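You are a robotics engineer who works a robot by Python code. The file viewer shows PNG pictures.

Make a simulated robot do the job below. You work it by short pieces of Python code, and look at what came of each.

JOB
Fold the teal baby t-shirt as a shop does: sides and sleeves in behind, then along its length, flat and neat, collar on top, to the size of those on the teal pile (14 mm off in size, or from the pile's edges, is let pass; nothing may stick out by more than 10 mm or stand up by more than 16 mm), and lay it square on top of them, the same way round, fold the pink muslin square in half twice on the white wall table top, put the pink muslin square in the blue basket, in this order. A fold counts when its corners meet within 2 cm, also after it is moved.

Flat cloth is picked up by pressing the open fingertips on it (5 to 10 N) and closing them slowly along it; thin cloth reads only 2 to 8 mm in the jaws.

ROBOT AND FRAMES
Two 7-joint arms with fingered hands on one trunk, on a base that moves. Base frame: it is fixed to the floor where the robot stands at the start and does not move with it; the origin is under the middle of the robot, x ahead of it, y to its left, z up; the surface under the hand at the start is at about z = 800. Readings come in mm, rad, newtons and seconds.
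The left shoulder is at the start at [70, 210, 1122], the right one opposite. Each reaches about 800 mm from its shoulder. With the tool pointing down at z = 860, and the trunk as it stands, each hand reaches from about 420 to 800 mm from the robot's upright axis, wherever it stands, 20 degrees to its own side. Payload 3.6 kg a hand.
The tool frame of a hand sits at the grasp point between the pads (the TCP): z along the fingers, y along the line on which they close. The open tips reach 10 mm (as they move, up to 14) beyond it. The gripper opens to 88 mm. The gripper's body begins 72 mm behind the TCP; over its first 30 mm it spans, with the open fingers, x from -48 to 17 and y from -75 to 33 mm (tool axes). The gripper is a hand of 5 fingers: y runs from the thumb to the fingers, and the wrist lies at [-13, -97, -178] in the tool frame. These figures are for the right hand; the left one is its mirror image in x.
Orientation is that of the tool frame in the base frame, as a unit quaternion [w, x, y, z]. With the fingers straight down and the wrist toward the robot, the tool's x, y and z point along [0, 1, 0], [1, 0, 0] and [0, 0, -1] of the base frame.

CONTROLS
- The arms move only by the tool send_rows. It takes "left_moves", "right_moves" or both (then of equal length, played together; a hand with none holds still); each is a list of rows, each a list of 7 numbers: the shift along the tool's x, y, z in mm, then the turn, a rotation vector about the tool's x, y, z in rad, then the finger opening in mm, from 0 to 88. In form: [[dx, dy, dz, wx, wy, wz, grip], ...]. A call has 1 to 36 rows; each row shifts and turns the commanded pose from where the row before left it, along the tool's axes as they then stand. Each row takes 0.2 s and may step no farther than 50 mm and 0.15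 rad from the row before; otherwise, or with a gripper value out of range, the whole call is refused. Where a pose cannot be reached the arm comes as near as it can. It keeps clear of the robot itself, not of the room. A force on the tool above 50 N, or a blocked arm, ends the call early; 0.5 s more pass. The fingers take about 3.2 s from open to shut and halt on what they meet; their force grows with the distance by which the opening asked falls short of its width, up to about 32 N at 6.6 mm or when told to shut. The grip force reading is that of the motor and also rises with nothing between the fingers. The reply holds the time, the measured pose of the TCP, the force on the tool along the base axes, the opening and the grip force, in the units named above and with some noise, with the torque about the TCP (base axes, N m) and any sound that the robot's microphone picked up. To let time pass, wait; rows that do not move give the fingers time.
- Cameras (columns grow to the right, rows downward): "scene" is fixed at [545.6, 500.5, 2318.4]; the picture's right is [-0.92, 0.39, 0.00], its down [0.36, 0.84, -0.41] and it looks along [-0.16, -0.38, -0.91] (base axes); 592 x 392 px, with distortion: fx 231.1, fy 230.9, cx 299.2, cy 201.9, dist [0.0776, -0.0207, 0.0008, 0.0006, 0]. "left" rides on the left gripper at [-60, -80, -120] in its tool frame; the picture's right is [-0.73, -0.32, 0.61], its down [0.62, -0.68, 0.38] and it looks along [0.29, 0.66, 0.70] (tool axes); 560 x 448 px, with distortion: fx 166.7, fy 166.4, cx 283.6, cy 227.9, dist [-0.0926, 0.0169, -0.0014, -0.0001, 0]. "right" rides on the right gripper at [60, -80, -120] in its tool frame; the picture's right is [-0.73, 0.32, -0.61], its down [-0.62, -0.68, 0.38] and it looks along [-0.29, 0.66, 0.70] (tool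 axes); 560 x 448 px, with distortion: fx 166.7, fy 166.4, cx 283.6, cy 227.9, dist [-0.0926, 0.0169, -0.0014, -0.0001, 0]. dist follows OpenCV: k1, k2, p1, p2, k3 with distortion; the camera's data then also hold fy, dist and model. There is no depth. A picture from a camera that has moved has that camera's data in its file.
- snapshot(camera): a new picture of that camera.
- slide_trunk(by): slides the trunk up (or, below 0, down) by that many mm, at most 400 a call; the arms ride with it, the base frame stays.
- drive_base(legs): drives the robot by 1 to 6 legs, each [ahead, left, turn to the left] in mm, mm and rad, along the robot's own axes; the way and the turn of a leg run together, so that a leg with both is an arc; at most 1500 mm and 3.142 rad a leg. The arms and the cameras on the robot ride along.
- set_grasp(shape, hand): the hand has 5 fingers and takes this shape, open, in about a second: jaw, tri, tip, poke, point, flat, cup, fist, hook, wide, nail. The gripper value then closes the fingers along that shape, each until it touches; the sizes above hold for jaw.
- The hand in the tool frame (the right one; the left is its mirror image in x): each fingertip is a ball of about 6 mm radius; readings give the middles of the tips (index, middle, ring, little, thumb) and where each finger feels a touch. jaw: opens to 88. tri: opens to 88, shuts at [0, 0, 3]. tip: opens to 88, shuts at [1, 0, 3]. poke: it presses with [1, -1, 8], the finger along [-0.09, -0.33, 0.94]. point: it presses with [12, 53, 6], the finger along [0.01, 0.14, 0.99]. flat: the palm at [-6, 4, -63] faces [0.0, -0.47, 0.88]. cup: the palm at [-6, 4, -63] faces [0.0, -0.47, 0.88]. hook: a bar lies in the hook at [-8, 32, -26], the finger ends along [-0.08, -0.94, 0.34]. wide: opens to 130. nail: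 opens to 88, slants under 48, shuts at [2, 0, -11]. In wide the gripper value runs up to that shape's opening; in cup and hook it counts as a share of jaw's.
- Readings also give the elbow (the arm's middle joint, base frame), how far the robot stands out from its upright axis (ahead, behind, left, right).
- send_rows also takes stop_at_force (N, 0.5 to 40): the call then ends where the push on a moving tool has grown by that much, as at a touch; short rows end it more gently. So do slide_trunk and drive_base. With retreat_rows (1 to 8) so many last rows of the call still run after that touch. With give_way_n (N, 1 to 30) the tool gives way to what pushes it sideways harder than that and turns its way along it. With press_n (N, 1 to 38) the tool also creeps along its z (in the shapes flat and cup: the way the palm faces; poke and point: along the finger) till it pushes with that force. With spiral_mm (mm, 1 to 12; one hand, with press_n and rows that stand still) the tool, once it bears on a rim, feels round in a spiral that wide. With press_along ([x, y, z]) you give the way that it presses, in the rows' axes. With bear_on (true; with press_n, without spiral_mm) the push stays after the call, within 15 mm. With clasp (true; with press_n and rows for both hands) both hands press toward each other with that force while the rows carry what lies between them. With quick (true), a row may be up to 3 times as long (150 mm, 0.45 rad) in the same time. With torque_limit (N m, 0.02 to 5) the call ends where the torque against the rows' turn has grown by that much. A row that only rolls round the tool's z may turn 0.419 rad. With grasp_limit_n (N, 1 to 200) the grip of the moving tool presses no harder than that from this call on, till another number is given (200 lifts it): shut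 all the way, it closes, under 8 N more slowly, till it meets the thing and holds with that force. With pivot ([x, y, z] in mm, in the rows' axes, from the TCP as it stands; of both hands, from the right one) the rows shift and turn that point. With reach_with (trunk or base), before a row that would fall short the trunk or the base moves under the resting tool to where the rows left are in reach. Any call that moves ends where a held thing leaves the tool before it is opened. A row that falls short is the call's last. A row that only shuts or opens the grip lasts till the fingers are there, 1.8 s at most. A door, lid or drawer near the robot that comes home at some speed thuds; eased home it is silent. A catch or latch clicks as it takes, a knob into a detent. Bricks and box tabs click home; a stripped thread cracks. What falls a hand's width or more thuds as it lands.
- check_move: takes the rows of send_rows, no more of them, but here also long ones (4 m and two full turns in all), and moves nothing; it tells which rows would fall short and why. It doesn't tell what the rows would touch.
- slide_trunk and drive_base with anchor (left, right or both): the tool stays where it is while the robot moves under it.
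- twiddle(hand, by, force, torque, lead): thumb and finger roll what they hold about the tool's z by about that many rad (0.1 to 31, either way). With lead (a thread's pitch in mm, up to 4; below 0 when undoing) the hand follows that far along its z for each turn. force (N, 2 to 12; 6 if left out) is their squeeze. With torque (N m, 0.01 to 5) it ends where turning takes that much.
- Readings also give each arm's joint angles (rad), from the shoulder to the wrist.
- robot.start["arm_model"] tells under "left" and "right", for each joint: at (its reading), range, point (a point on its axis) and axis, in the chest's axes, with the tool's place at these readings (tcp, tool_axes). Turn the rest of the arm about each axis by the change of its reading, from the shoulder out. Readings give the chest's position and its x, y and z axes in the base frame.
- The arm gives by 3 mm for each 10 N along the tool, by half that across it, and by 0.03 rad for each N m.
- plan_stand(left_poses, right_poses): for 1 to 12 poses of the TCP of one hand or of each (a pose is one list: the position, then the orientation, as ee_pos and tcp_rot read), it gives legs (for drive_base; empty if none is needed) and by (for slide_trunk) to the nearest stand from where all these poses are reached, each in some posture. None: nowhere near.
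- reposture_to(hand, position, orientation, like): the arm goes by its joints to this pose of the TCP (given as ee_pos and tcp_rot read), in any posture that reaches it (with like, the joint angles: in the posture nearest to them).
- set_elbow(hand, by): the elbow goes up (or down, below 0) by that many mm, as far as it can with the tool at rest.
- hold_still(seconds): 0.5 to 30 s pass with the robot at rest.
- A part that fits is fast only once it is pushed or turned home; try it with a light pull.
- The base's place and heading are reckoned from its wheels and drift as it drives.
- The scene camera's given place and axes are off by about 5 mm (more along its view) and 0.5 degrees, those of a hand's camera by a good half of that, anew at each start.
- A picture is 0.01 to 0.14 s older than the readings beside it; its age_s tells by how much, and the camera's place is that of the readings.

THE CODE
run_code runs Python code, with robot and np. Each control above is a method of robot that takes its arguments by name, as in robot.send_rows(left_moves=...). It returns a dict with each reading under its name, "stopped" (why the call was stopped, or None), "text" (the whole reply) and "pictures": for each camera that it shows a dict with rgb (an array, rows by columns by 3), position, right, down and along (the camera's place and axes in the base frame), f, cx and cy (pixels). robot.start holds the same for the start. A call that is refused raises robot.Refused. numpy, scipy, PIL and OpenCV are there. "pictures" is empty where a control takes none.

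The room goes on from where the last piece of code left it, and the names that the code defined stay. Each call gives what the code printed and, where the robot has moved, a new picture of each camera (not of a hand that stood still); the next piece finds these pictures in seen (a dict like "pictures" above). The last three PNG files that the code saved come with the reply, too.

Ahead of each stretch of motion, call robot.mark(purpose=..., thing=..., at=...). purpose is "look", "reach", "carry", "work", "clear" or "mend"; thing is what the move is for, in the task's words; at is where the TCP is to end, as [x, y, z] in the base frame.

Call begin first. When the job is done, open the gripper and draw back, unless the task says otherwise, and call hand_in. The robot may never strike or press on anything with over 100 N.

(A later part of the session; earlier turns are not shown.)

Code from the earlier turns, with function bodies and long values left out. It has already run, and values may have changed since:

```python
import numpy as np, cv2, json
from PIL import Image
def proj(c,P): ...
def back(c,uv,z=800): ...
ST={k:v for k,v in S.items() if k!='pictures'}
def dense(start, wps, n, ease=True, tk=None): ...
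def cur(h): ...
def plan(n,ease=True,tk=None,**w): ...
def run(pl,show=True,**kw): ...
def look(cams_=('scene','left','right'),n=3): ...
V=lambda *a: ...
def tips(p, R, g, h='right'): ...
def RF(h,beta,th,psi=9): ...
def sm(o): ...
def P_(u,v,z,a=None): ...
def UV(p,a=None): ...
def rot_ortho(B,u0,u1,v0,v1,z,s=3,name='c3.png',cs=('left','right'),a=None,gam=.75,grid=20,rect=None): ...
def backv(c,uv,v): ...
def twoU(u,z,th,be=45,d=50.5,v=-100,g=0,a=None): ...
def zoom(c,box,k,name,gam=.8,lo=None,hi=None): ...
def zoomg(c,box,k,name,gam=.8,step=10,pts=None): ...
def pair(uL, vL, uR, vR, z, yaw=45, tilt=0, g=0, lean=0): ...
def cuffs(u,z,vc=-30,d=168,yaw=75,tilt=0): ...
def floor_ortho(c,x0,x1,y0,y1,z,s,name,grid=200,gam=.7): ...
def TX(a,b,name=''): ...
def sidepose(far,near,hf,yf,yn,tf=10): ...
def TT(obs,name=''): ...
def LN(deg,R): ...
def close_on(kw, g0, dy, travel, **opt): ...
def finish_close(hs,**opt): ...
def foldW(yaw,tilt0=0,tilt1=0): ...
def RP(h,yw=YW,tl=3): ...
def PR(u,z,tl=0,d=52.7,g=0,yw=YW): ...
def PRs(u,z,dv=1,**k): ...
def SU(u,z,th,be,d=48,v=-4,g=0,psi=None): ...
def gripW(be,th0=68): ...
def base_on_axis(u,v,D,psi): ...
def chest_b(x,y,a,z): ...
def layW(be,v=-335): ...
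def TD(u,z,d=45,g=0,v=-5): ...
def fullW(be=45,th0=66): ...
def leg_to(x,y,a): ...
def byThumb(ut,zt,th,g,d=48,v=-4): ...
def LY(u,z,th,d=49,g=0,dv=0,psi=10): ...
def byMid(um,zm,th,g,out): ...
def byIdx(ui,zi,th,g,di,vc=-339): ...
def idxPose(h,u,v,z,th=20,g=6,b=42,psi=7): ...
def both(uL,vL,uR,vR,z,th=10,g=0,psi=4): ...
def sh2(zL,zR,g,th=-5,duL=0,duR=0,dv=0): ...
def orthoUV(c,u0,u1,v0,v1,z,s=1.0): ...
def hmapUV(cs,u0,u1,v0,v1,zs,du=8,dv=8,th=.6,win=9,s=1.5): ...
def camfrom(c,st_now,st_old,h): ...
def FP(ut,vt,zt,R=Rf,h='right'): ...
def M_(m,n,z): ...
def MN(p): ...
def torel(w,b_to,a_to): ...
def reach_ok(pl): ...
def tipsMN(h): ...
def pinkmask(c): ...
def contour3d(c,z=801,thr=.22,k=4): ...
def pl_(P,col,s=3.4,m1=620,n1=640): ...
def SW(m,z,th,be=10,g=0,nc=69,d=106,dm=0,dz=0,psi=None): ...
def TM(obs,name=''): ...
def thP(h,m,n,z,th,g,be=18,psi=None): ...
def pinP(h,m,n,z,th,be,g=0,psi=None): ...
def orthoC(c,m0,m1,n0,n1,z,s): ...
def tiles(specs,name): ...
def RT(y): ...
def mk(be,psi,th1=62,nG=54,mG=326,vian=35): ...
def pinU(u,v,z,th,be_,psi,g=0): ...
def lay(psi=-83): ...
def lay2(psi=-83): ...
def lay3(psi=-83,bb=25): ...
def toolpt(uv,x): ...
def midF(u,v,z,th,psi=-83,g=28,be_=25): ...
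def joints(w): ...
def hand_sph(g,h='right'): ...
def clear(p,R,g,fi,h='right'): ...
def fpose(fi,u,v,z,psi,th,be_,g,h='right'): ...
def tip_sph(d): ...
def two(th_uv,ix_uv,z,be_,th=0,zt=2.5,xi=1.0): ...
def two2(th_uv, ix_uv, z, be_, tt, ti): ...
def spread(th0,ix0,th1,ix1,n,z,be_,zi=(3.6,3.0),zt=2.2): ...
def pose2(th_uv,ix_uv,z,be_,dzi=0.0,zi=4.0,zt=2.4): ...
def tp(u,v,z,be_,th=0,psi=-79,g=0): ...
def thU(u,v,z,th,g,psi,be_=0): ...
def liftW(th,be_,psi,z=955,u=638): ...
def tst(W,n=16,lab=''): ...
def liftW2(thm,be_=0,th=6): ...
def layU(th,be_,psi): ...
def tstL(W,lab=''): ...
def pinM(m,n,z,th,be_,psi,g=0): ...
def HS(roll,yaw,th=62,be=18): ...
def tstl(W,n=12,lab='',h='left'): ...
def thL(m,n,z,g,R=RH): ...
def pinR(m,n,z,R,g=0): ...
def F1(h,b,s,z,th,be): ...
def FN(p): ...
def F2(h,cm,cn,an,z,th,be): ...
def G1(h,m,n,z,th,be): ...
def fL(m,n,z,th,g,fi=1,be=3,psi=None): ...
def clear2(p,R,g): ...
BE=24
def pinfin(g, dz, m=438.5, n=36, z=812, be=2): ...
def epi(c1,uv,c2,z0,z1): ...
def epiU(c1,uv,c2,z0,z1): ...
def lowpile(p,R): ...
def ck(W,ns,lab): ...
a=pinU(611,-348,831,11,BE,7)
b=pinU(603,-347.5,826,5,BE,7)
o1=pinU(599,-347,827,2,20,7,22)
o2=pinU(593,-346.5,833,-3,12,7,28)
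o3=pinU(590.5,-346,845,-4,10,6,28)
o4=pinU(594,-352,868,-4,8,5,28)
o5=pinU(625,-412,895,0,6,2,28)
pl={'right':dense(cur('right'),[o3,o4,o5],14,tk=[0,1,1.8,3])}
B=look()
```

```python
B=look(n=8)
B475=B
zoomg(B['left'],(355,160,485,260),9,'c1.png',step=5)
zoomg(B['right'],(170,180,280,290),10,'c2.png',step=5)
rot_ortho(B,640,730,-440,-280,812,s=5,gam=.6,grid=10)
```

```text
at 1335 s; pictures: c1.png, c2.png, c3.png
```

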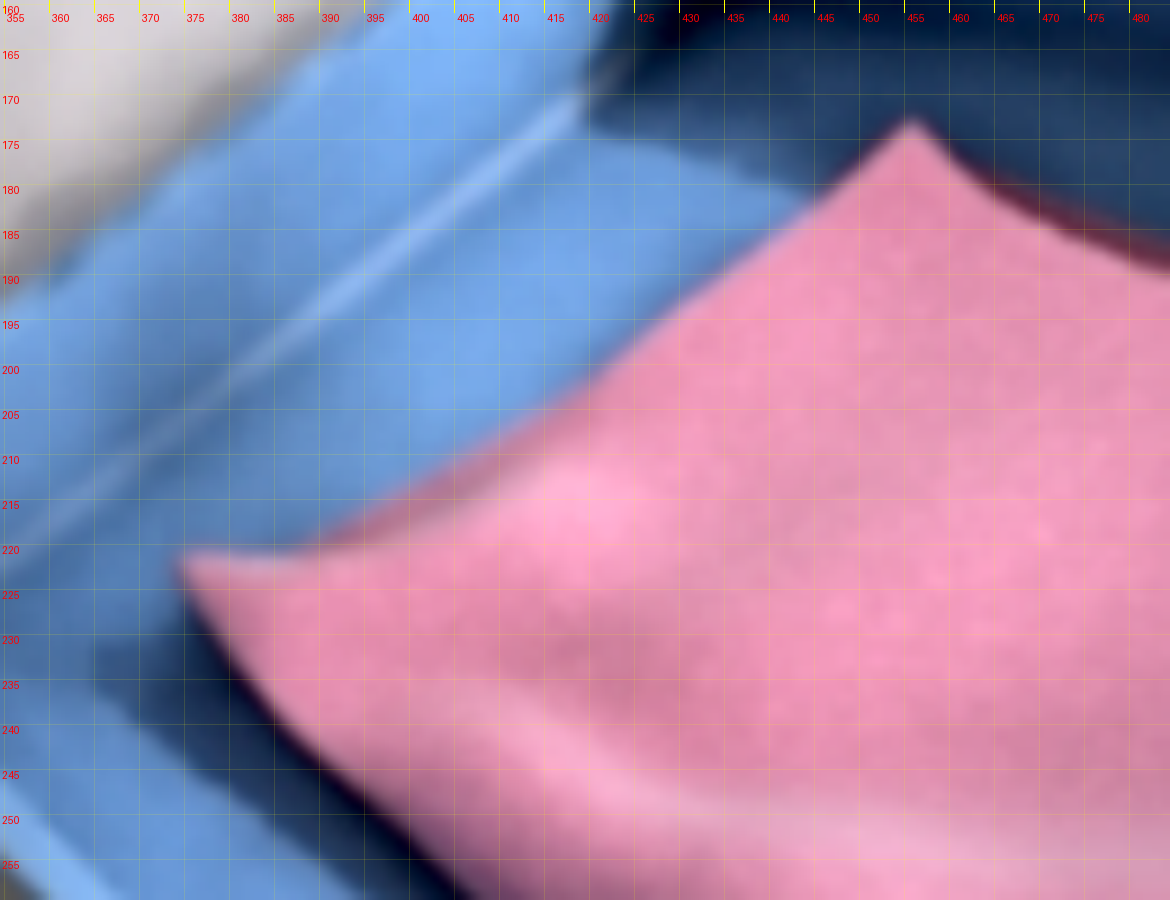

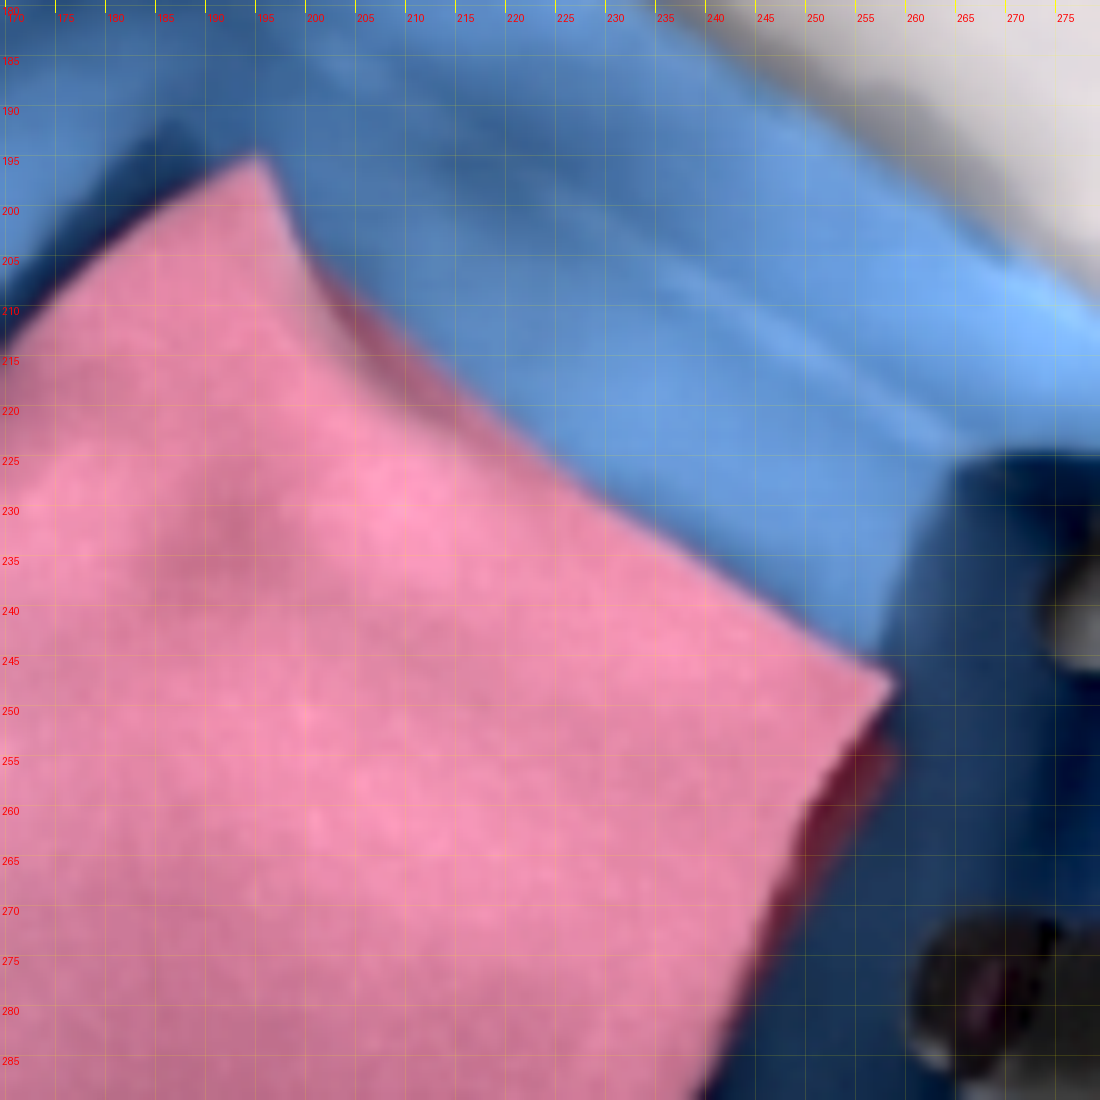

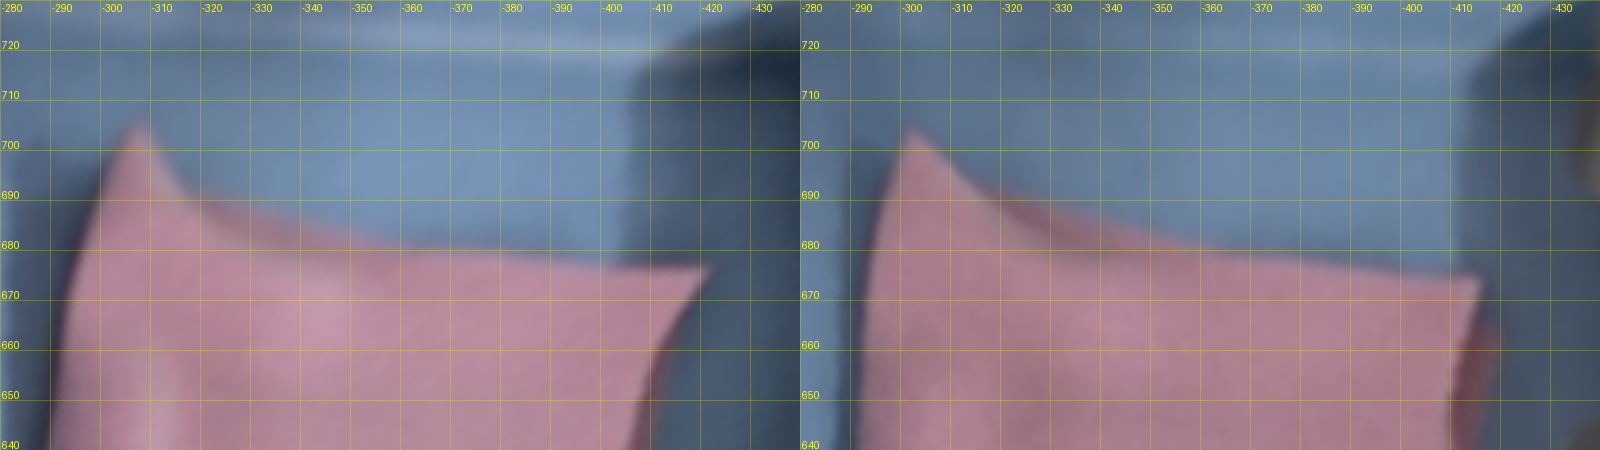

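```python
L_,R_=B['left'],B['right']
print(UV(L_['position']),UV(R_['position']))
pA=TT([(L_,(455.8,172.3)),(R_,(259.5,247.5))],'top far-right')
pT=TT([(L_,(374,221.3)),(R_,(195.5,194.3))],'top far-left')
pS=TT([(L_,(463,306.5)),(R_,(110.5,268))],'spine left')
for z in (805,808,812,816): print(z,'lower far-right',UV(back(R_,np.array([[259.3,254.]]),z))[0],'spine right',UV(back(R_,np.array([[215,334.]]),z))[0], 'lower edge',UV(back(R_,np.array([[201,205.5],[220,222]]),z)), UV(back(L_,np.array([[388,220],[464,179]]),z)))
zoomg(R_,(95,180,280,345),6,'c2.png',step=10,gam=.6)
zoomg(R_,(235,235,275,285),20,'c1.png',step=5,gam=.5)
```

```text
[ 557.3 -224.8 1009.8] [ 553.9 -354.2 1023.5]
top far-right [ 671. -414.  820.] [[0.6, 0.3], [0.2, -0.5]]
top far-left [ 700. -304.  820.] [[0.1, 0.1], [0.0, -0.1]]
spine left [ 578. -282.  818.] [[-0.8, -0.7], [-0.5, 0.6]]
805 lower far-right [ 668.4 -421.6  805. ] spine right [ 554.4 -401.5  805. ] lower edge [[ 697.3 -315.3  805. ]
 [ 687.3 -349.7  805. ]] [[ 696.9 -322.1  805. ]
 [ 666.3 -421.2  805. ]]
808 lower far-right [ 666.9 -420.6  808. ] spine right [ 554.4 -400.9  808. ] lower edge [[ 695.3 -315.9  808. ]
 [ 685.5 -349.7  808. ]] [[ 694.9 -320.7  808. ]
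 [ 664.7 -418.4  808. ]]
812 lower far-right [ 664.8 -419.4  812. ] spine right [ 554.4 -400.   812. ] lower edge [[ 692.7 -316.6  812. ]
 [ 683.  -349.8  812. ]] [[ 692.2 -318.8  812. ]
 [ 662.6 -414.5  812. ]]
816 lower far-right [ 662.7 -418.2  816. ] spine right [ 554.4 -399.1  816. ] lower edge [[ 690.1 -317.3  816. ]
 [ 680.6 -349.9  816. ]] [[ 689.4 -316.9  816. ]
 [ 660.4 -410.7  816. ]]
at 1335 s; pictures: c2.png, c1.png
```

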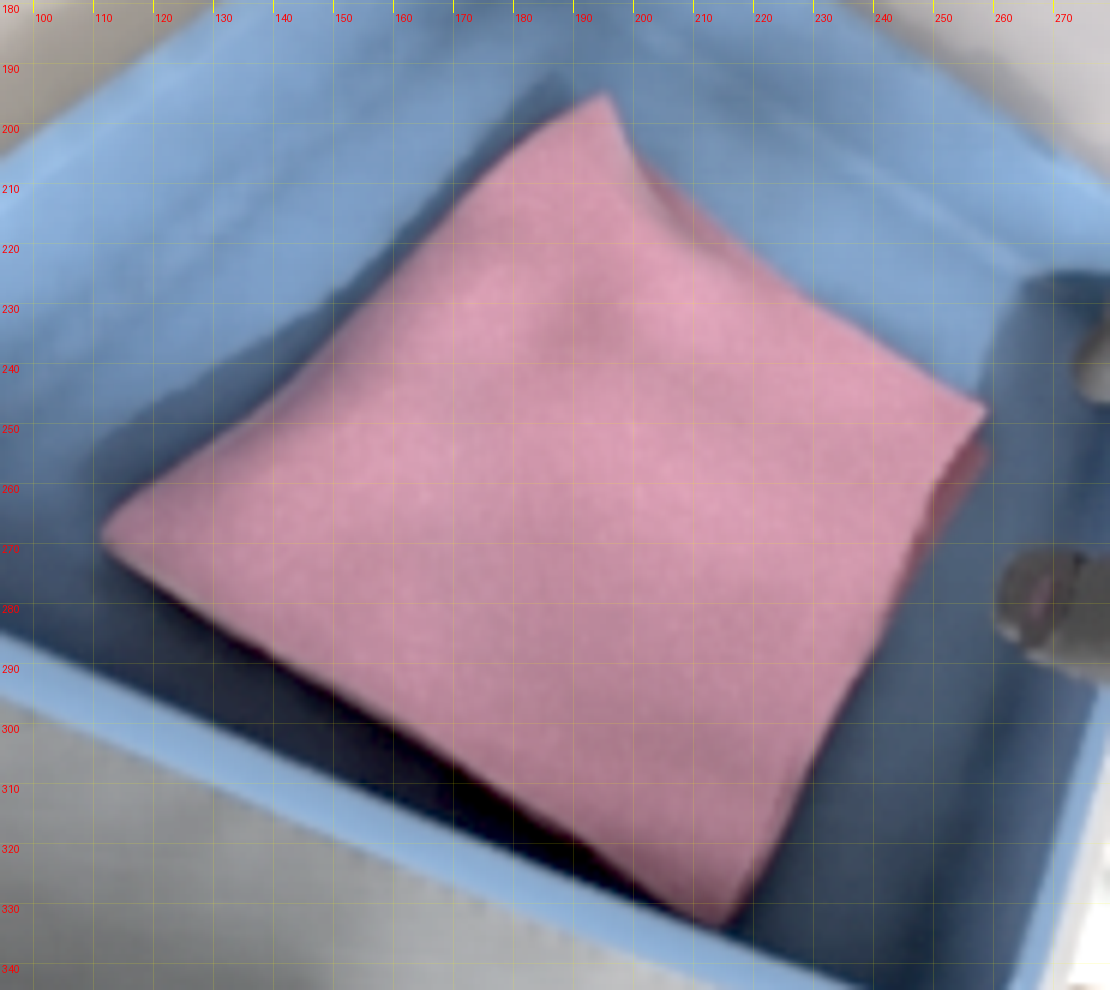

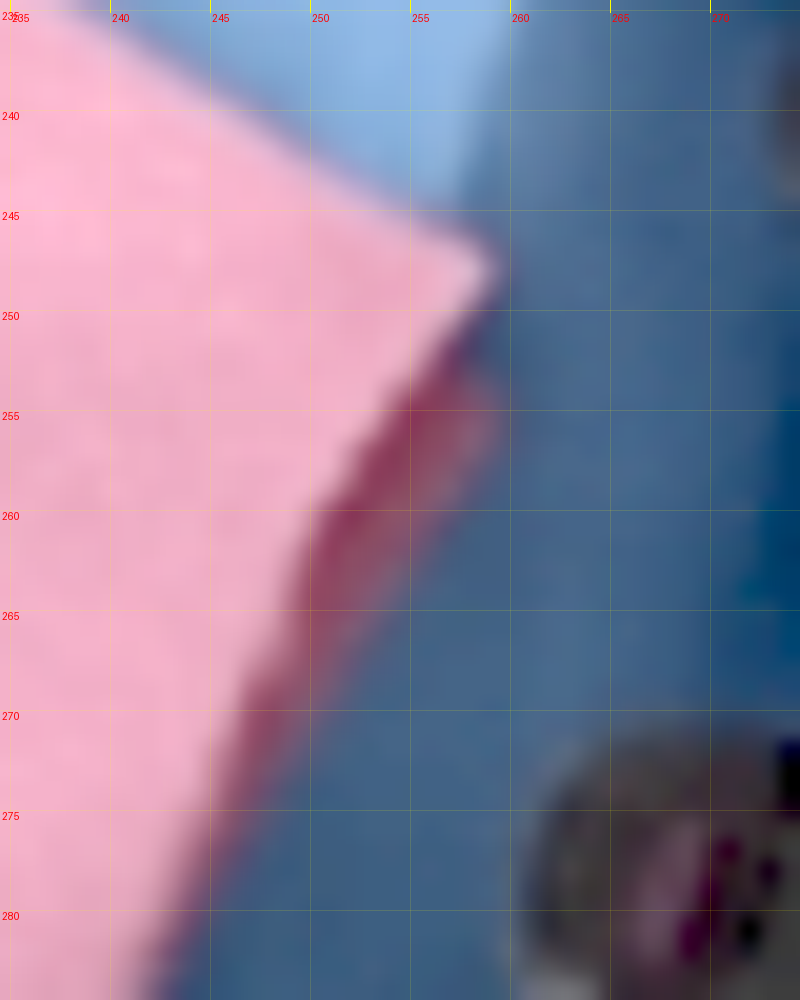

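```python
for cand in [(630,-560,885,0,4,18),(620,-560,890,0,0,15),(630,-540,885,0,6,10)]:
    w=pinU(*cand,28)
    cam=UV(w[0]+w[1]@V(60,-80,-120))
    pl=plan(10,right=[w])
    print(cand,cam,reach_ok(pl),min(lowpile(p[0],p[1]) for p in pl['right']))
```

```text
(630, -560, 885, 0, 4, 18) [ 544.4 -518.9 1012.4] True 91.0
(620, -560, 890, 0, 0, 15) [ 536.  -505.7 1013.5] True 93.0
(630, -540, 885, 0, 6, 10) [ 550.8 -491.8 1014.1] True 89.0
at 1335 s; pictures: scene
```

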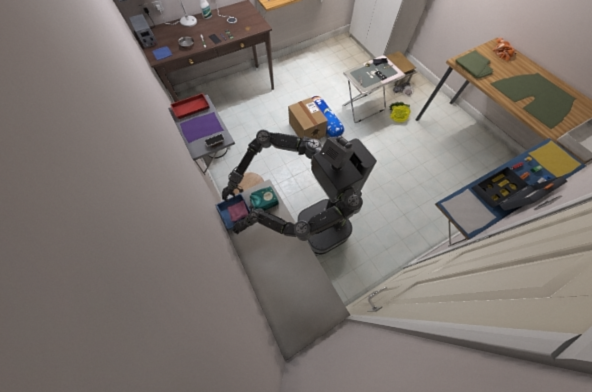

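```python
w=pinU(635,-562,885,0,5,17,40)
pl=plan(10,right=[pinU(628,-480,897,0,6,9,34),w])
assert reach_ok(pl)
robot.mark(purpose='clear',thing='pink muslin square',at=[float(x) for x in w[0]])
run(pl)
B=look(n=8); B476=B
R2=B['right']
c=proj(R2,np.array([P_(668,-416,812)]))[0]; print(c,UV(R2['position']))
x,y=int(c[0]),int(c[1])
zoomg(R2,(max(x-35,0),y-30,x+35,y+50),14,'c1.png',step=5,gam=.6,pts=[pA,P_(667,-420.5,808),P_(672,-414,805)])
zoomg(R2,(max(x-110,0),y-90,x+80,y+130),5,'c2.png',gam=.7)
```

```text
t 1338.5 stopped None
  left [693.6, -65.4, 904.8] F [1.2, -0.1, 0.5] open 27.5 ff 0.1 elbow [357.0, 169.0, 1115.0]
  right [729.9, -431.7, 889.4] F [-0.8, 0.5, 0.2] open 38.8 ff 0.1 elbow [357.0, -443.0, 1125.0]
  err right [-0.8 -0.9  0.9] deg 0.3
[174.1 185.2] [ 549.6 -522.1 1013.7]
at 1338 s; pictures: scene, right, c1.png, c2.png
```

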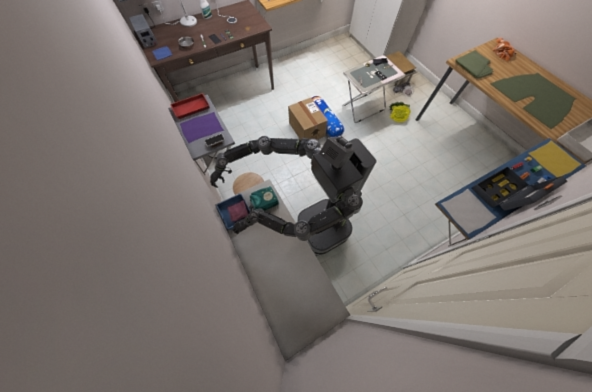

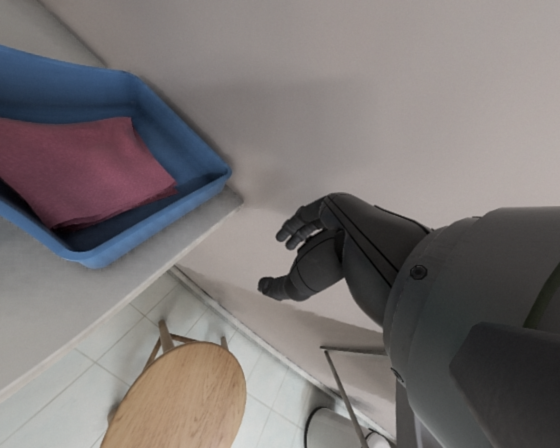

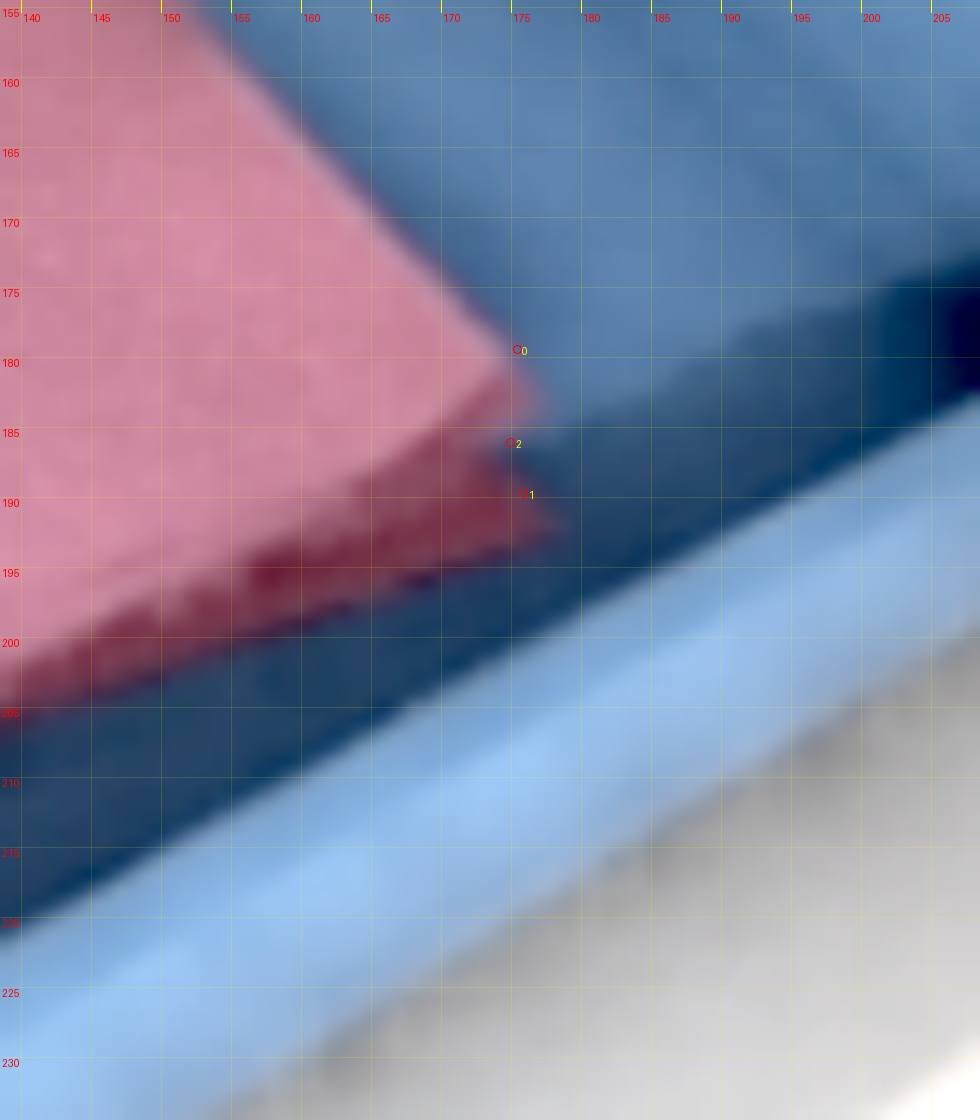

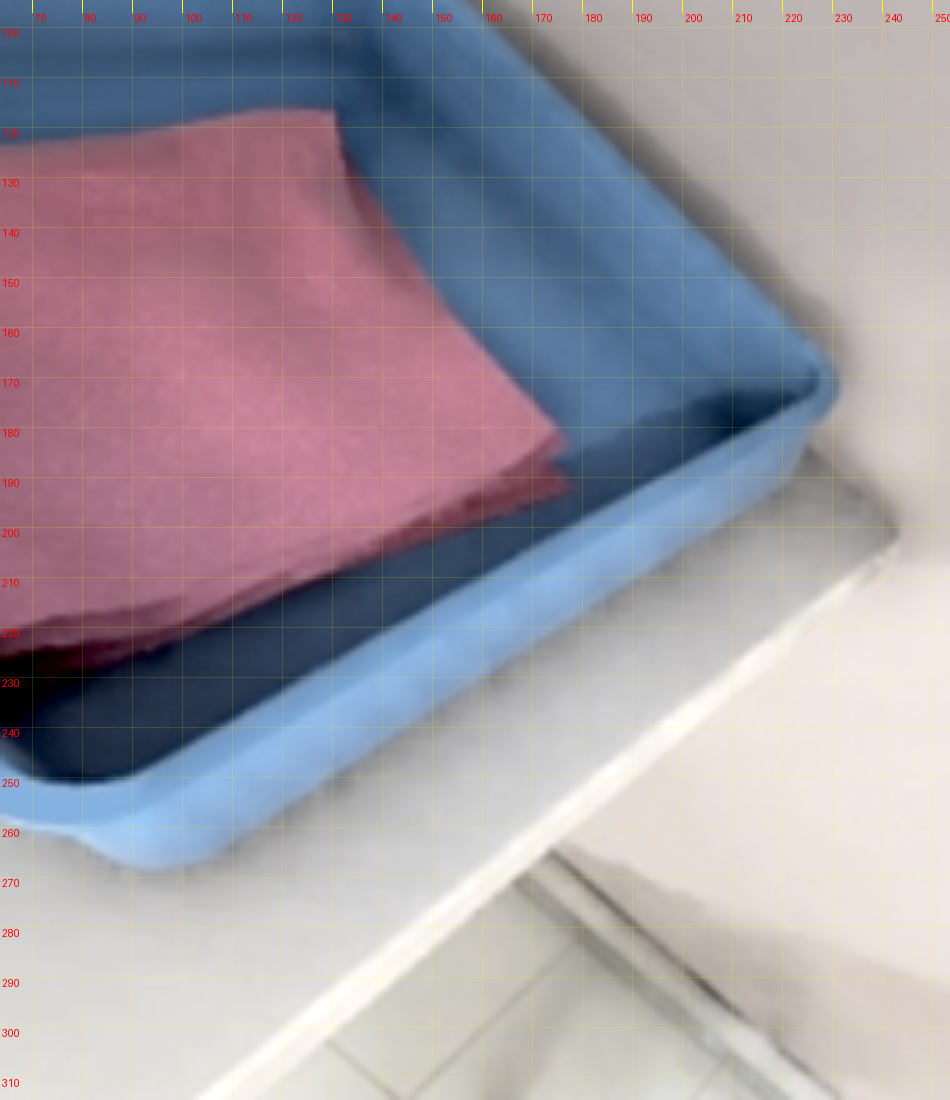

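```python
pA=TT([(L_,(455.8,172.3)),(R_,(259.5,247.5)),(R2,(175.3,180.2))],'top')
pD=TT([(R_,(259.8,254.3)),(R2,(179,192.3))],'lowest')
print(np.linalg.norm(pA-pD), UV(pA), UV(pD))
for z in (806,810,814,817): print(z,UV(back(R2,np.array([[177.8,183.5],[179,192.3]]),z)))
pT=TT([(L_,(374,221.3)),(R_,(195.5,194.3)),(R2,(130.7,116.3))],'top far-left')
# stack many frames for a cleaner picture
fr=[robot.snapshot(camera='right')['pictures']['right']['rgb'].astype(float) for i in range(24)]
M=np.mean(fr,0)
c2=dict(R2); c2['rgb']=M
box=(135,165,195,215)
im=M[box[1]:box[3],box[0]:box[2]]
im=cv2.resize(im,None,fx=18,fy=18,interpolation=cv2.INTER_LANCZOS4)
bl=cv2.GaussianBlur(im,(0,0),18); im=im+1.2*(im-bl)
im=np.clip((im-20)/(170-20),0,1)**.7
Image.fromarray((im*255).astype(np.uint8)).save('c1.png')
box=(40,170,195,240)
im=M[box[1]:box[3],box[0]:box[2]]
im=cv2.resize(im,None,fx=8,fy=8,interpolation=cv2.INTER_LANCZOS4)
bl=cv2.GaussianBlur(im,(0,0),8); im=im+1.2*(im-bl)
im=np.clip((im-5)/(170-5),0,1)**.6
Image.fromarray((im*255).astype(np.uint8)).save('c2.png')
```

```text
top [ 671. -415.  819.] [[0.7, 0.5], [0.2, -0.3], [0.3, -0.3]]
lowest [ 670. -423.  803.] [[0.1, -0.2], [-0.2, 0.1]]
18.591283185986338 [ 671.1 -414.6  819.2] [ 669.8 -423.2  802.8]
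806 [[ 677.4 -413.3  806. ]
 [ 668.3 -424.7  806. ]]
810 [[ 674.9 -415.4  810. ]
 [ 666.  -426.5  810. ]]
814 [[ 672.4 -417.5  814. ]
 [ 663.7 -428.4  814. ]]
817 [[ 670.6 -419.1  817. ]
 [ 662.  -429.8  817. ]]
top far-left [ 700. -304.  820.] [[-0.0, 0.1], [0.2, -0.1], [-0.2, 0.1]]
at 1338 s; pictures: c1.png, c2.png
```

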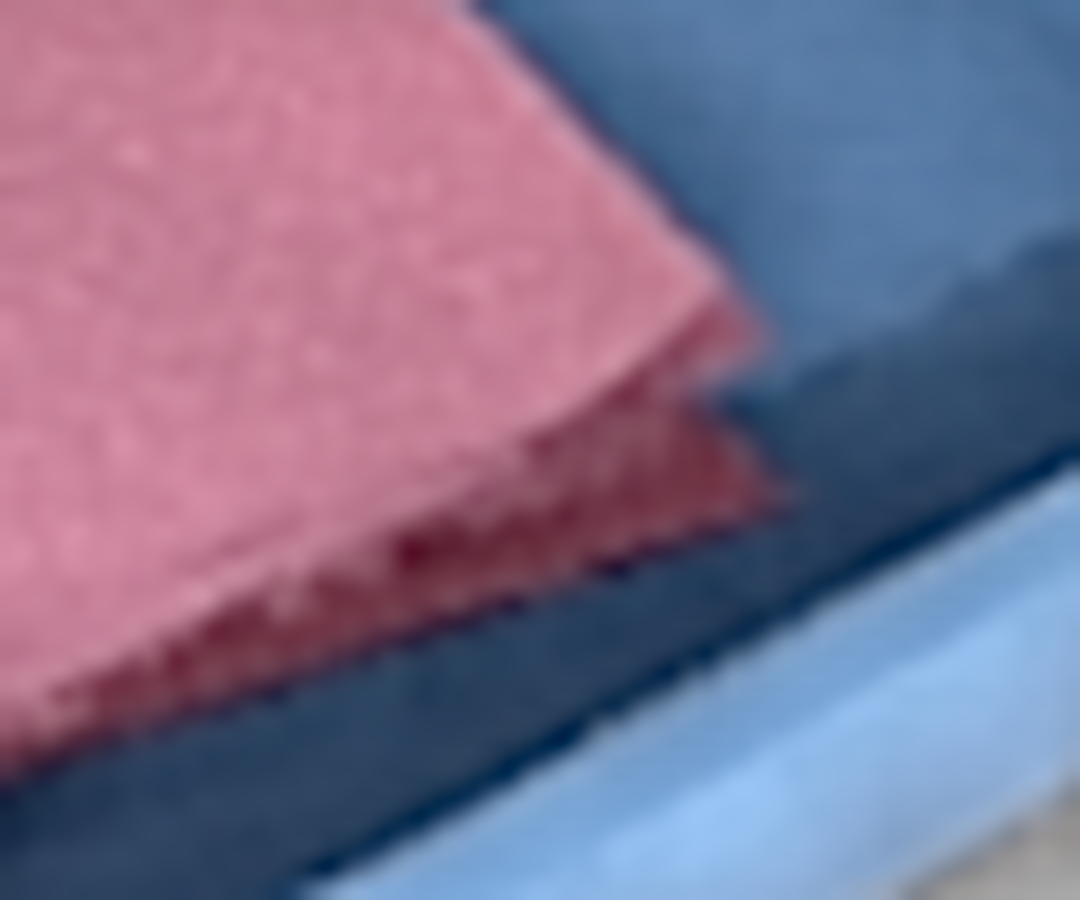

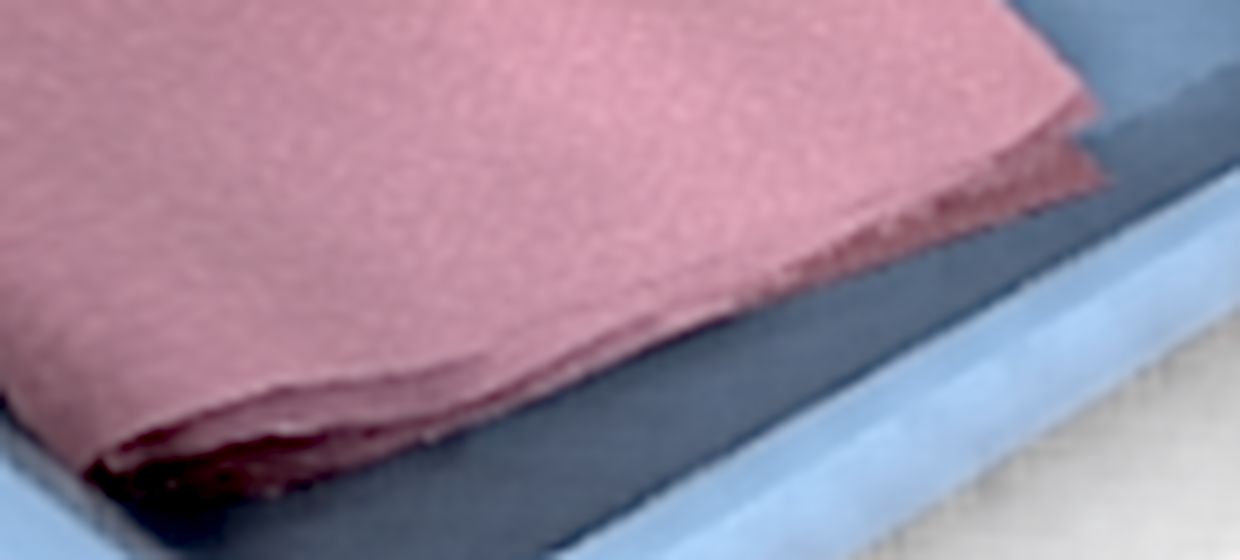

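```python
print('rim inner',UV(back(R2,np.array([[100,245.],[150,216],[200,187.5],[226,172]]),844)).round(1).tolist())
print('rim inner',UV(back(R_,np.array([[261,335.],[277,285]]),844)).round(1).tolist())
def ringU(u,v,z,th,be,psi,g=28):
    R=RF('right',be,th,psi); return (P_(u,v,z)-tips(np.zeros(3),R,g,'right')[2],R,g)
def wallclr(p,R,g):
    S=hand_sph(g,'right'); Q=UV(p+S[:,:3]@R.T); u,v,z=Q.T; r=S[:,3]
    dv=v-(-441-0.067*(u-567)); out=np.maximum(-dv-8,0)
    cr=np.hypot(np.maximum(np.maximum(dv,0),out),np.maximum(z-844,0))-r
    cf=np.hypot(np.maximum(720-u,0),np.maximum(z-844,0))-r
    return round(cr.min()),round(cf.min()),round((747-u-r).min())
for th,be,psi in [(-8,11,0),(-8,11,6),(-5,11,4),(-8,11,12),(0,11,5)]:
    c=ringU(660,-408,812,th,be,psi); up=ringU(660,-407,838,th,be,psi); hi=ringU(658,-425,872,th,be,psi+3)
    pl={'right':dense(cur('right'),[ringU(657,-500,885,th/2,8,12,34),hi,up,c],18)}
    print(th,be,psi,UV(tips(*c)).round(0).tolist(),wallclr(*c),min(wallclr(*p)[0] for p in pl['right']),clear2(*c),lowpile(*c[:2]),reach_ok(pl))
```

```text
rim inner [[564.0, -444.1, 844.0], [607.0, -447.0, 844.0], [669.6, -450.7, 844.0], [717.3, -451.9, 844.0]]
rim inner [[564.3, -438.1, 844.0], [620.3, -442.9, 844.0]]
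-8 11 0 [[665.0, -381.0, 815.0], [662.0, -394.0, 812.0], [660.0, -408.0, 812.0], [659.0, -423.0, 820.0], [624.0, -378.0, 821.0]] (7, 29, 56) 7 (55, 65, 806) 54.0 True
-8 11 6 [[662.0, -381.0, 815.0], [660.0, -394.0, 812.0], [660.0, -408.0, 812.0], [661.0, -423.0, 820.0], [621.0, -382.0, 821.0]] (8, 31, 58) 8 (53, 64, 806) 54.0 True
-5 11 4 [[663.0, -381.0, 814.0], [661.0, -394.0, 812.0], [660.0, -408.0, 812.0], [660.0, -423.0, 820.0], [621.0, -381.0, 819.0]] (8, 32, 59) 8 (51, 59, 806) 48.0 True
-8 11 12 [[659.0, -381.0, 815.0], [659.0, -394.0, 812.0], [660.0, -408.0, 812.0], [662.0, -423.0, 820.0], [619.0, -386.0, 821.0]] (10, 32, 59) 10 (52, 63, 806) 55.0 True
0 11 5 [[662.0, -381.0, 814.0], [660.0, -394.0, 812.0], [660.0, -408.0, 812.0], [659.0, -423.0, 821.0], [621.0, -381.0, 815.0]] (9, 34, 61) 9 (43, 51, 806) 38.0 True
at 1338 s; pictures: scene
```

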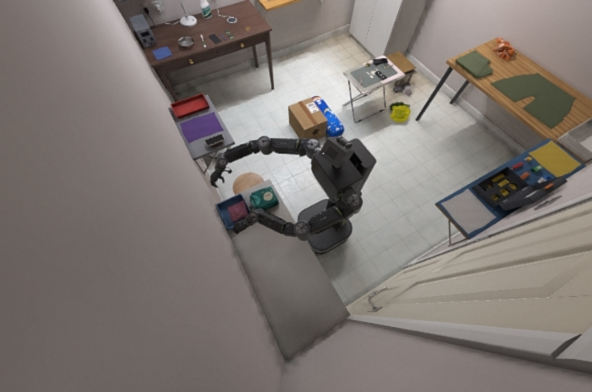

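```python
th,be,psi=-8,12,8
c=ringU(662,-406,815,th,be,psi); up=ringU(661,-404,836,th,be,psi); hi=ringU(658,-422,872,th,be,psi+2)
pl={'right':dense(cur('right'),[ringU(657,-500,887,-4,8,13,34),hi,up,c],18,tk=[0,1.0,1.9,2.6,3.4])}
print(UV(tips(*c)).round(1).tolist(),min(wallclr(*p)[0] for p in pl['right']))
assert reach_ok(pl)
robot.mark(purpose='work',thing='pink muslin square, pat its raised corner flat',at=c[0].round().tolist())
run(pl)
print(UV(np.array(list(ST['right_fingertips'].values()) if isinstance(ST['right_fingertips'],dict) else ST['right_fingertips'],float)).round(1).tolist())
B=look(('left',),n=6)
zoomg(B['left'],(400,130,530,230),8,'c1.png',step=5)
```

```text
[[662.8, -379.0, 818.0], [661.8, -391.8, 815.4], [662.0, -406.0, 815.0], [663.4, -421.3, 823.1], [622.2, -381.7, 824.6]] 11
t 1342.3 stopped None
  left [693.6, -65.4, 904.8] F [1.0, -0.6, 0.5] open 27.5 ff 0.1 elbow [357.0, 168.0, 1116.0]
  right [704.6, -252.3, 823.4] F [0.0, 0.3, 1.2] open 28.2 ff 0.0 elbow [380.0, -400.0, 1121.0]
  err right [0.2 1.1 0.2] deg 0.4
[[8.6, 18.2, 2.9], [-4.9, 21.3, 2.6], [-18.4, 24.3, 0.2], [-30.9, 28.5, -9.5], [-4.2, -20.9, 2.6]]
at 1342 s; pictures: scene, right, c1.png
```

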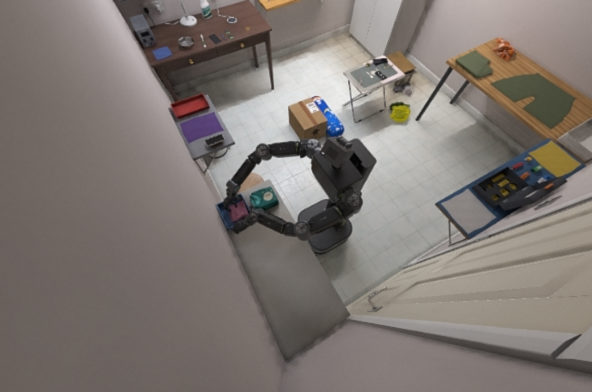

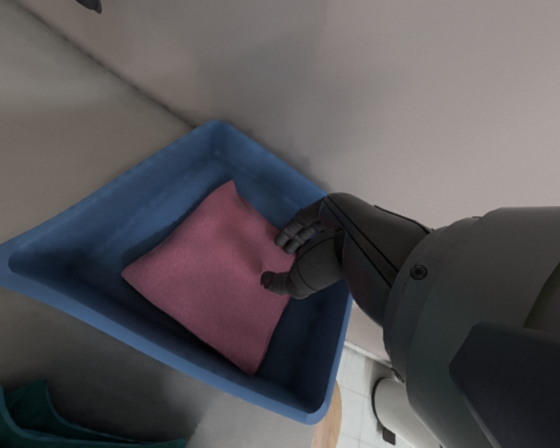

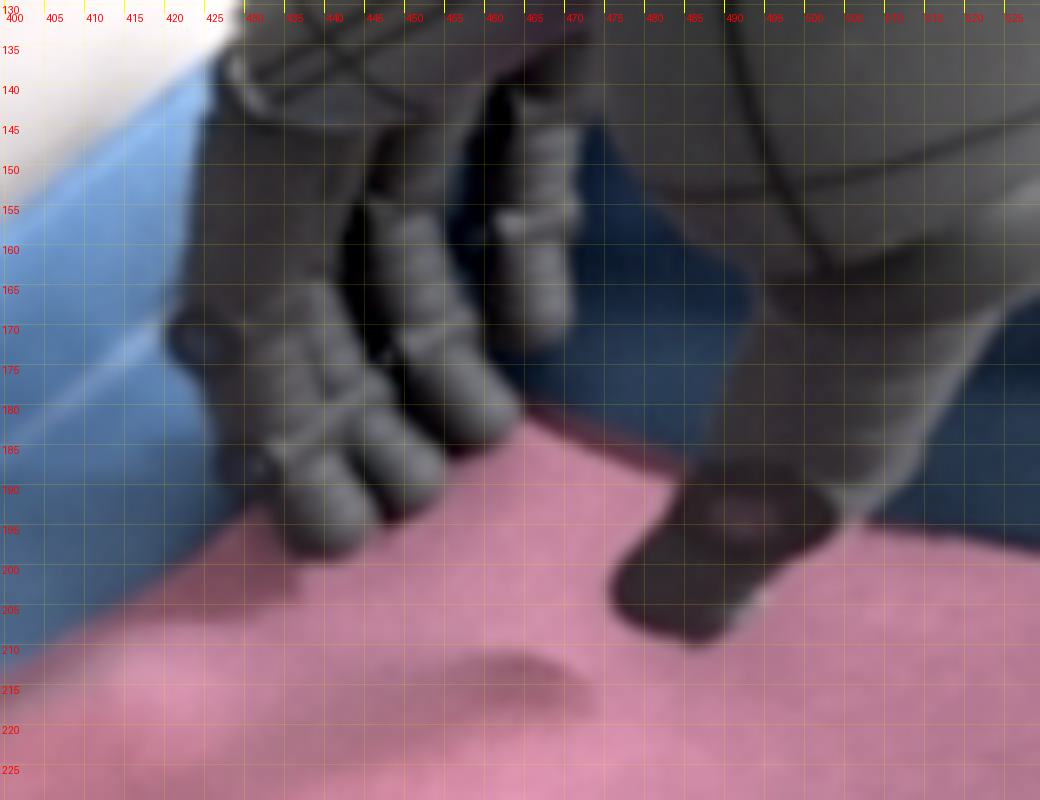

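```python
p,R,_=cur('right')
dn=(R.T@V(0,0,-1)).round(3).tolist()
r=run({'right':[(p,R,28)]*9},press_n=5,press_along=dn)
p,R,_=cur('right')
print(UV(p+np.array(ST['right_fingertips'])@R.T).round(1).tolist(), ST.get('right_touch'))
B=look(('left',),n=6)
zoomg(B['left'],(400,130,530,230),8,'c1.png',step=5)
```

```text
t 1344.3 stopped None
  left [693.3, -65.3, 905.0] F [1.0, -0.4, 0.4] open 27.5 ff 0.2 elbow [357.0, 168.0, 1116.0]
  right [704.5, -252.6, 820.1] F [-0.5, 0.9, 5.2] open 28.2 ff 0.1 elbow [380.0, -399.0, 1118.0]
  err right [-0.1 -0.3 -3.3] deg 0.3
[[662.7, -377.8, 815.8], [661.9, -392.0, 812.5], [661.8, -405.5, 812.7], [663.7, -420.4, 819.2], [622.0, -380.9, 820.3]] [[4.3, 9.0, 8.1], None, None, None, None]
at 1344 s; pictures: scene, right, c1.png
```

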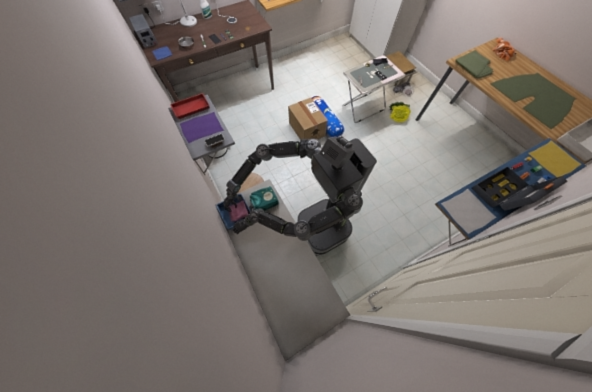

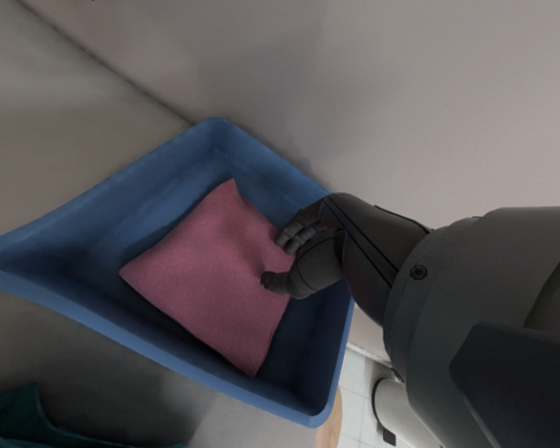

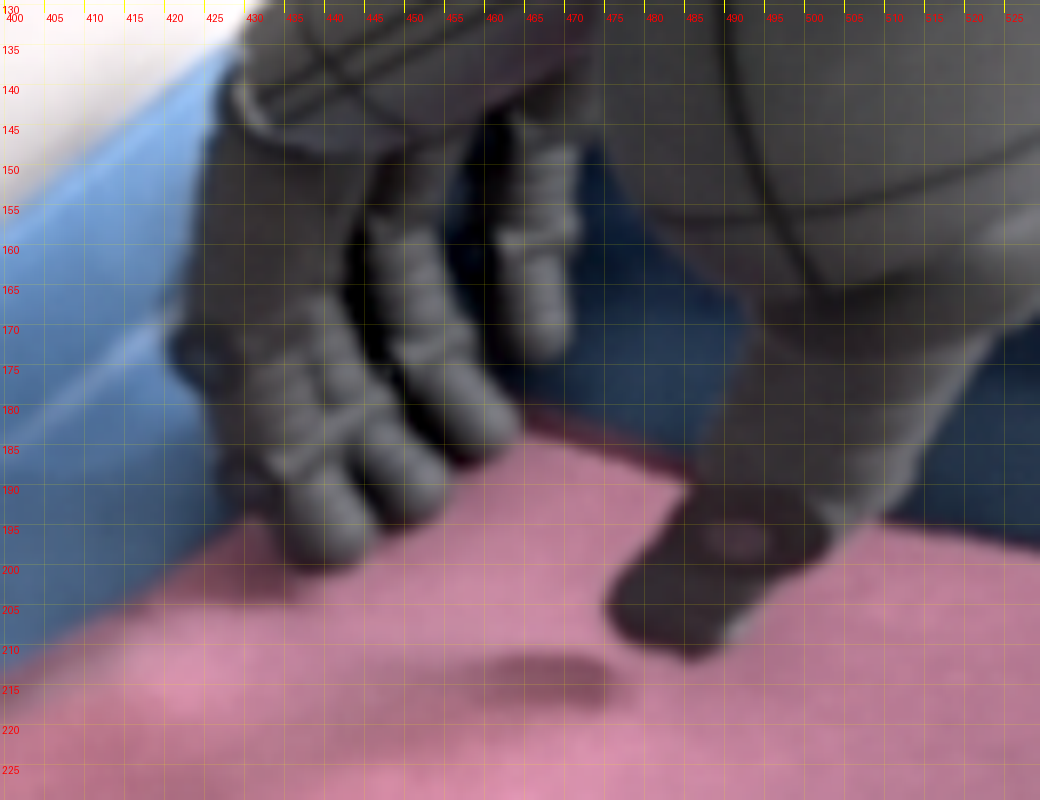

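```python
up=ringU(661.5,-405,836,th,be,psi); hi=ringU(658,-418,872,th,be-2,psi+2)
mid=pinU(645,-495,888,-3,2,14,36); end=pinU(655,-566,858,0,-11,19,44)
pl={'right':dense(cur('right'),[up,hi,mid,end],18,tk=[0,.8,1.5,2.4,3.5])}
print(min(wallclr(*p)[0] for p in pl['right'][:12]),min(lowpile(*p[:2]) for p in pl['right']),UV(end[0]+end[1]@V(60,-80,-120)))
print([UV(tips(*p))[:,1:].round().min(0).tolist() for p in pl['right']])
assert reach_ok(pl)
robot.mark(purpose='clear',thing='pink muslin square',at=end[0].round().tolist())
run(pl)
B=look(n=16); B477=B
R3=B['right']; L3=B['left']
c=proj(R3,np.array([P_(668,-418,810)]))[0]; print(c,UV(R3['position']))
x,y=int(c[0]),int(c[1])
zoomg(R3,(max(x-45,0),y-30,x+25,y+40),15,'c1.png',step=5,gam=.6,pts=[pA,pD])
zoomg(L3,(430,160,490,205),16,'c2.png',step=5,gam=.7,pts=[pA,pD])
```

```text
12 56.0 [ 564.3 -495.5  967.8]
[[-420.0, 813.0], [-420.0, 815.0], [-420.0, 817.0], [-420.0, 821.0], [-420.0, 827.0], [-420.0, 836.0], [-423.0, 852.0], [-430.0, 869.0], [-451.0, 878.0], [-495.0, 884.0], [-530.0, 887.0], [-551.0, 885.0], [-567.0, 879.0], [-578.0, 873.0], [-585.0, 867.0], [-590.0, 863.0], [-592.0, 860.0], [-594.0, 857.0]]
t 1348.5 stopped None
  left [693.7, -65.4, 904.8] F [0.6, 0.0, 0.7] open 27.5 ff 0.1 elbow [357.0, 169.0, 1116.0]
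  right [750.4, -431.1, 858.6] F [-1.7, 0.7, 0.7] open 42.8 ff 0.0 elbow [368.0, -423.0, 1120.0]
  err right [-0.3 -1.1 -2.8] deg 0.5
[159.1 140. ] [ 565.2 -496.7  965.9]
at 1348 s; pictures: scene, right, c1.png, c2.png
```

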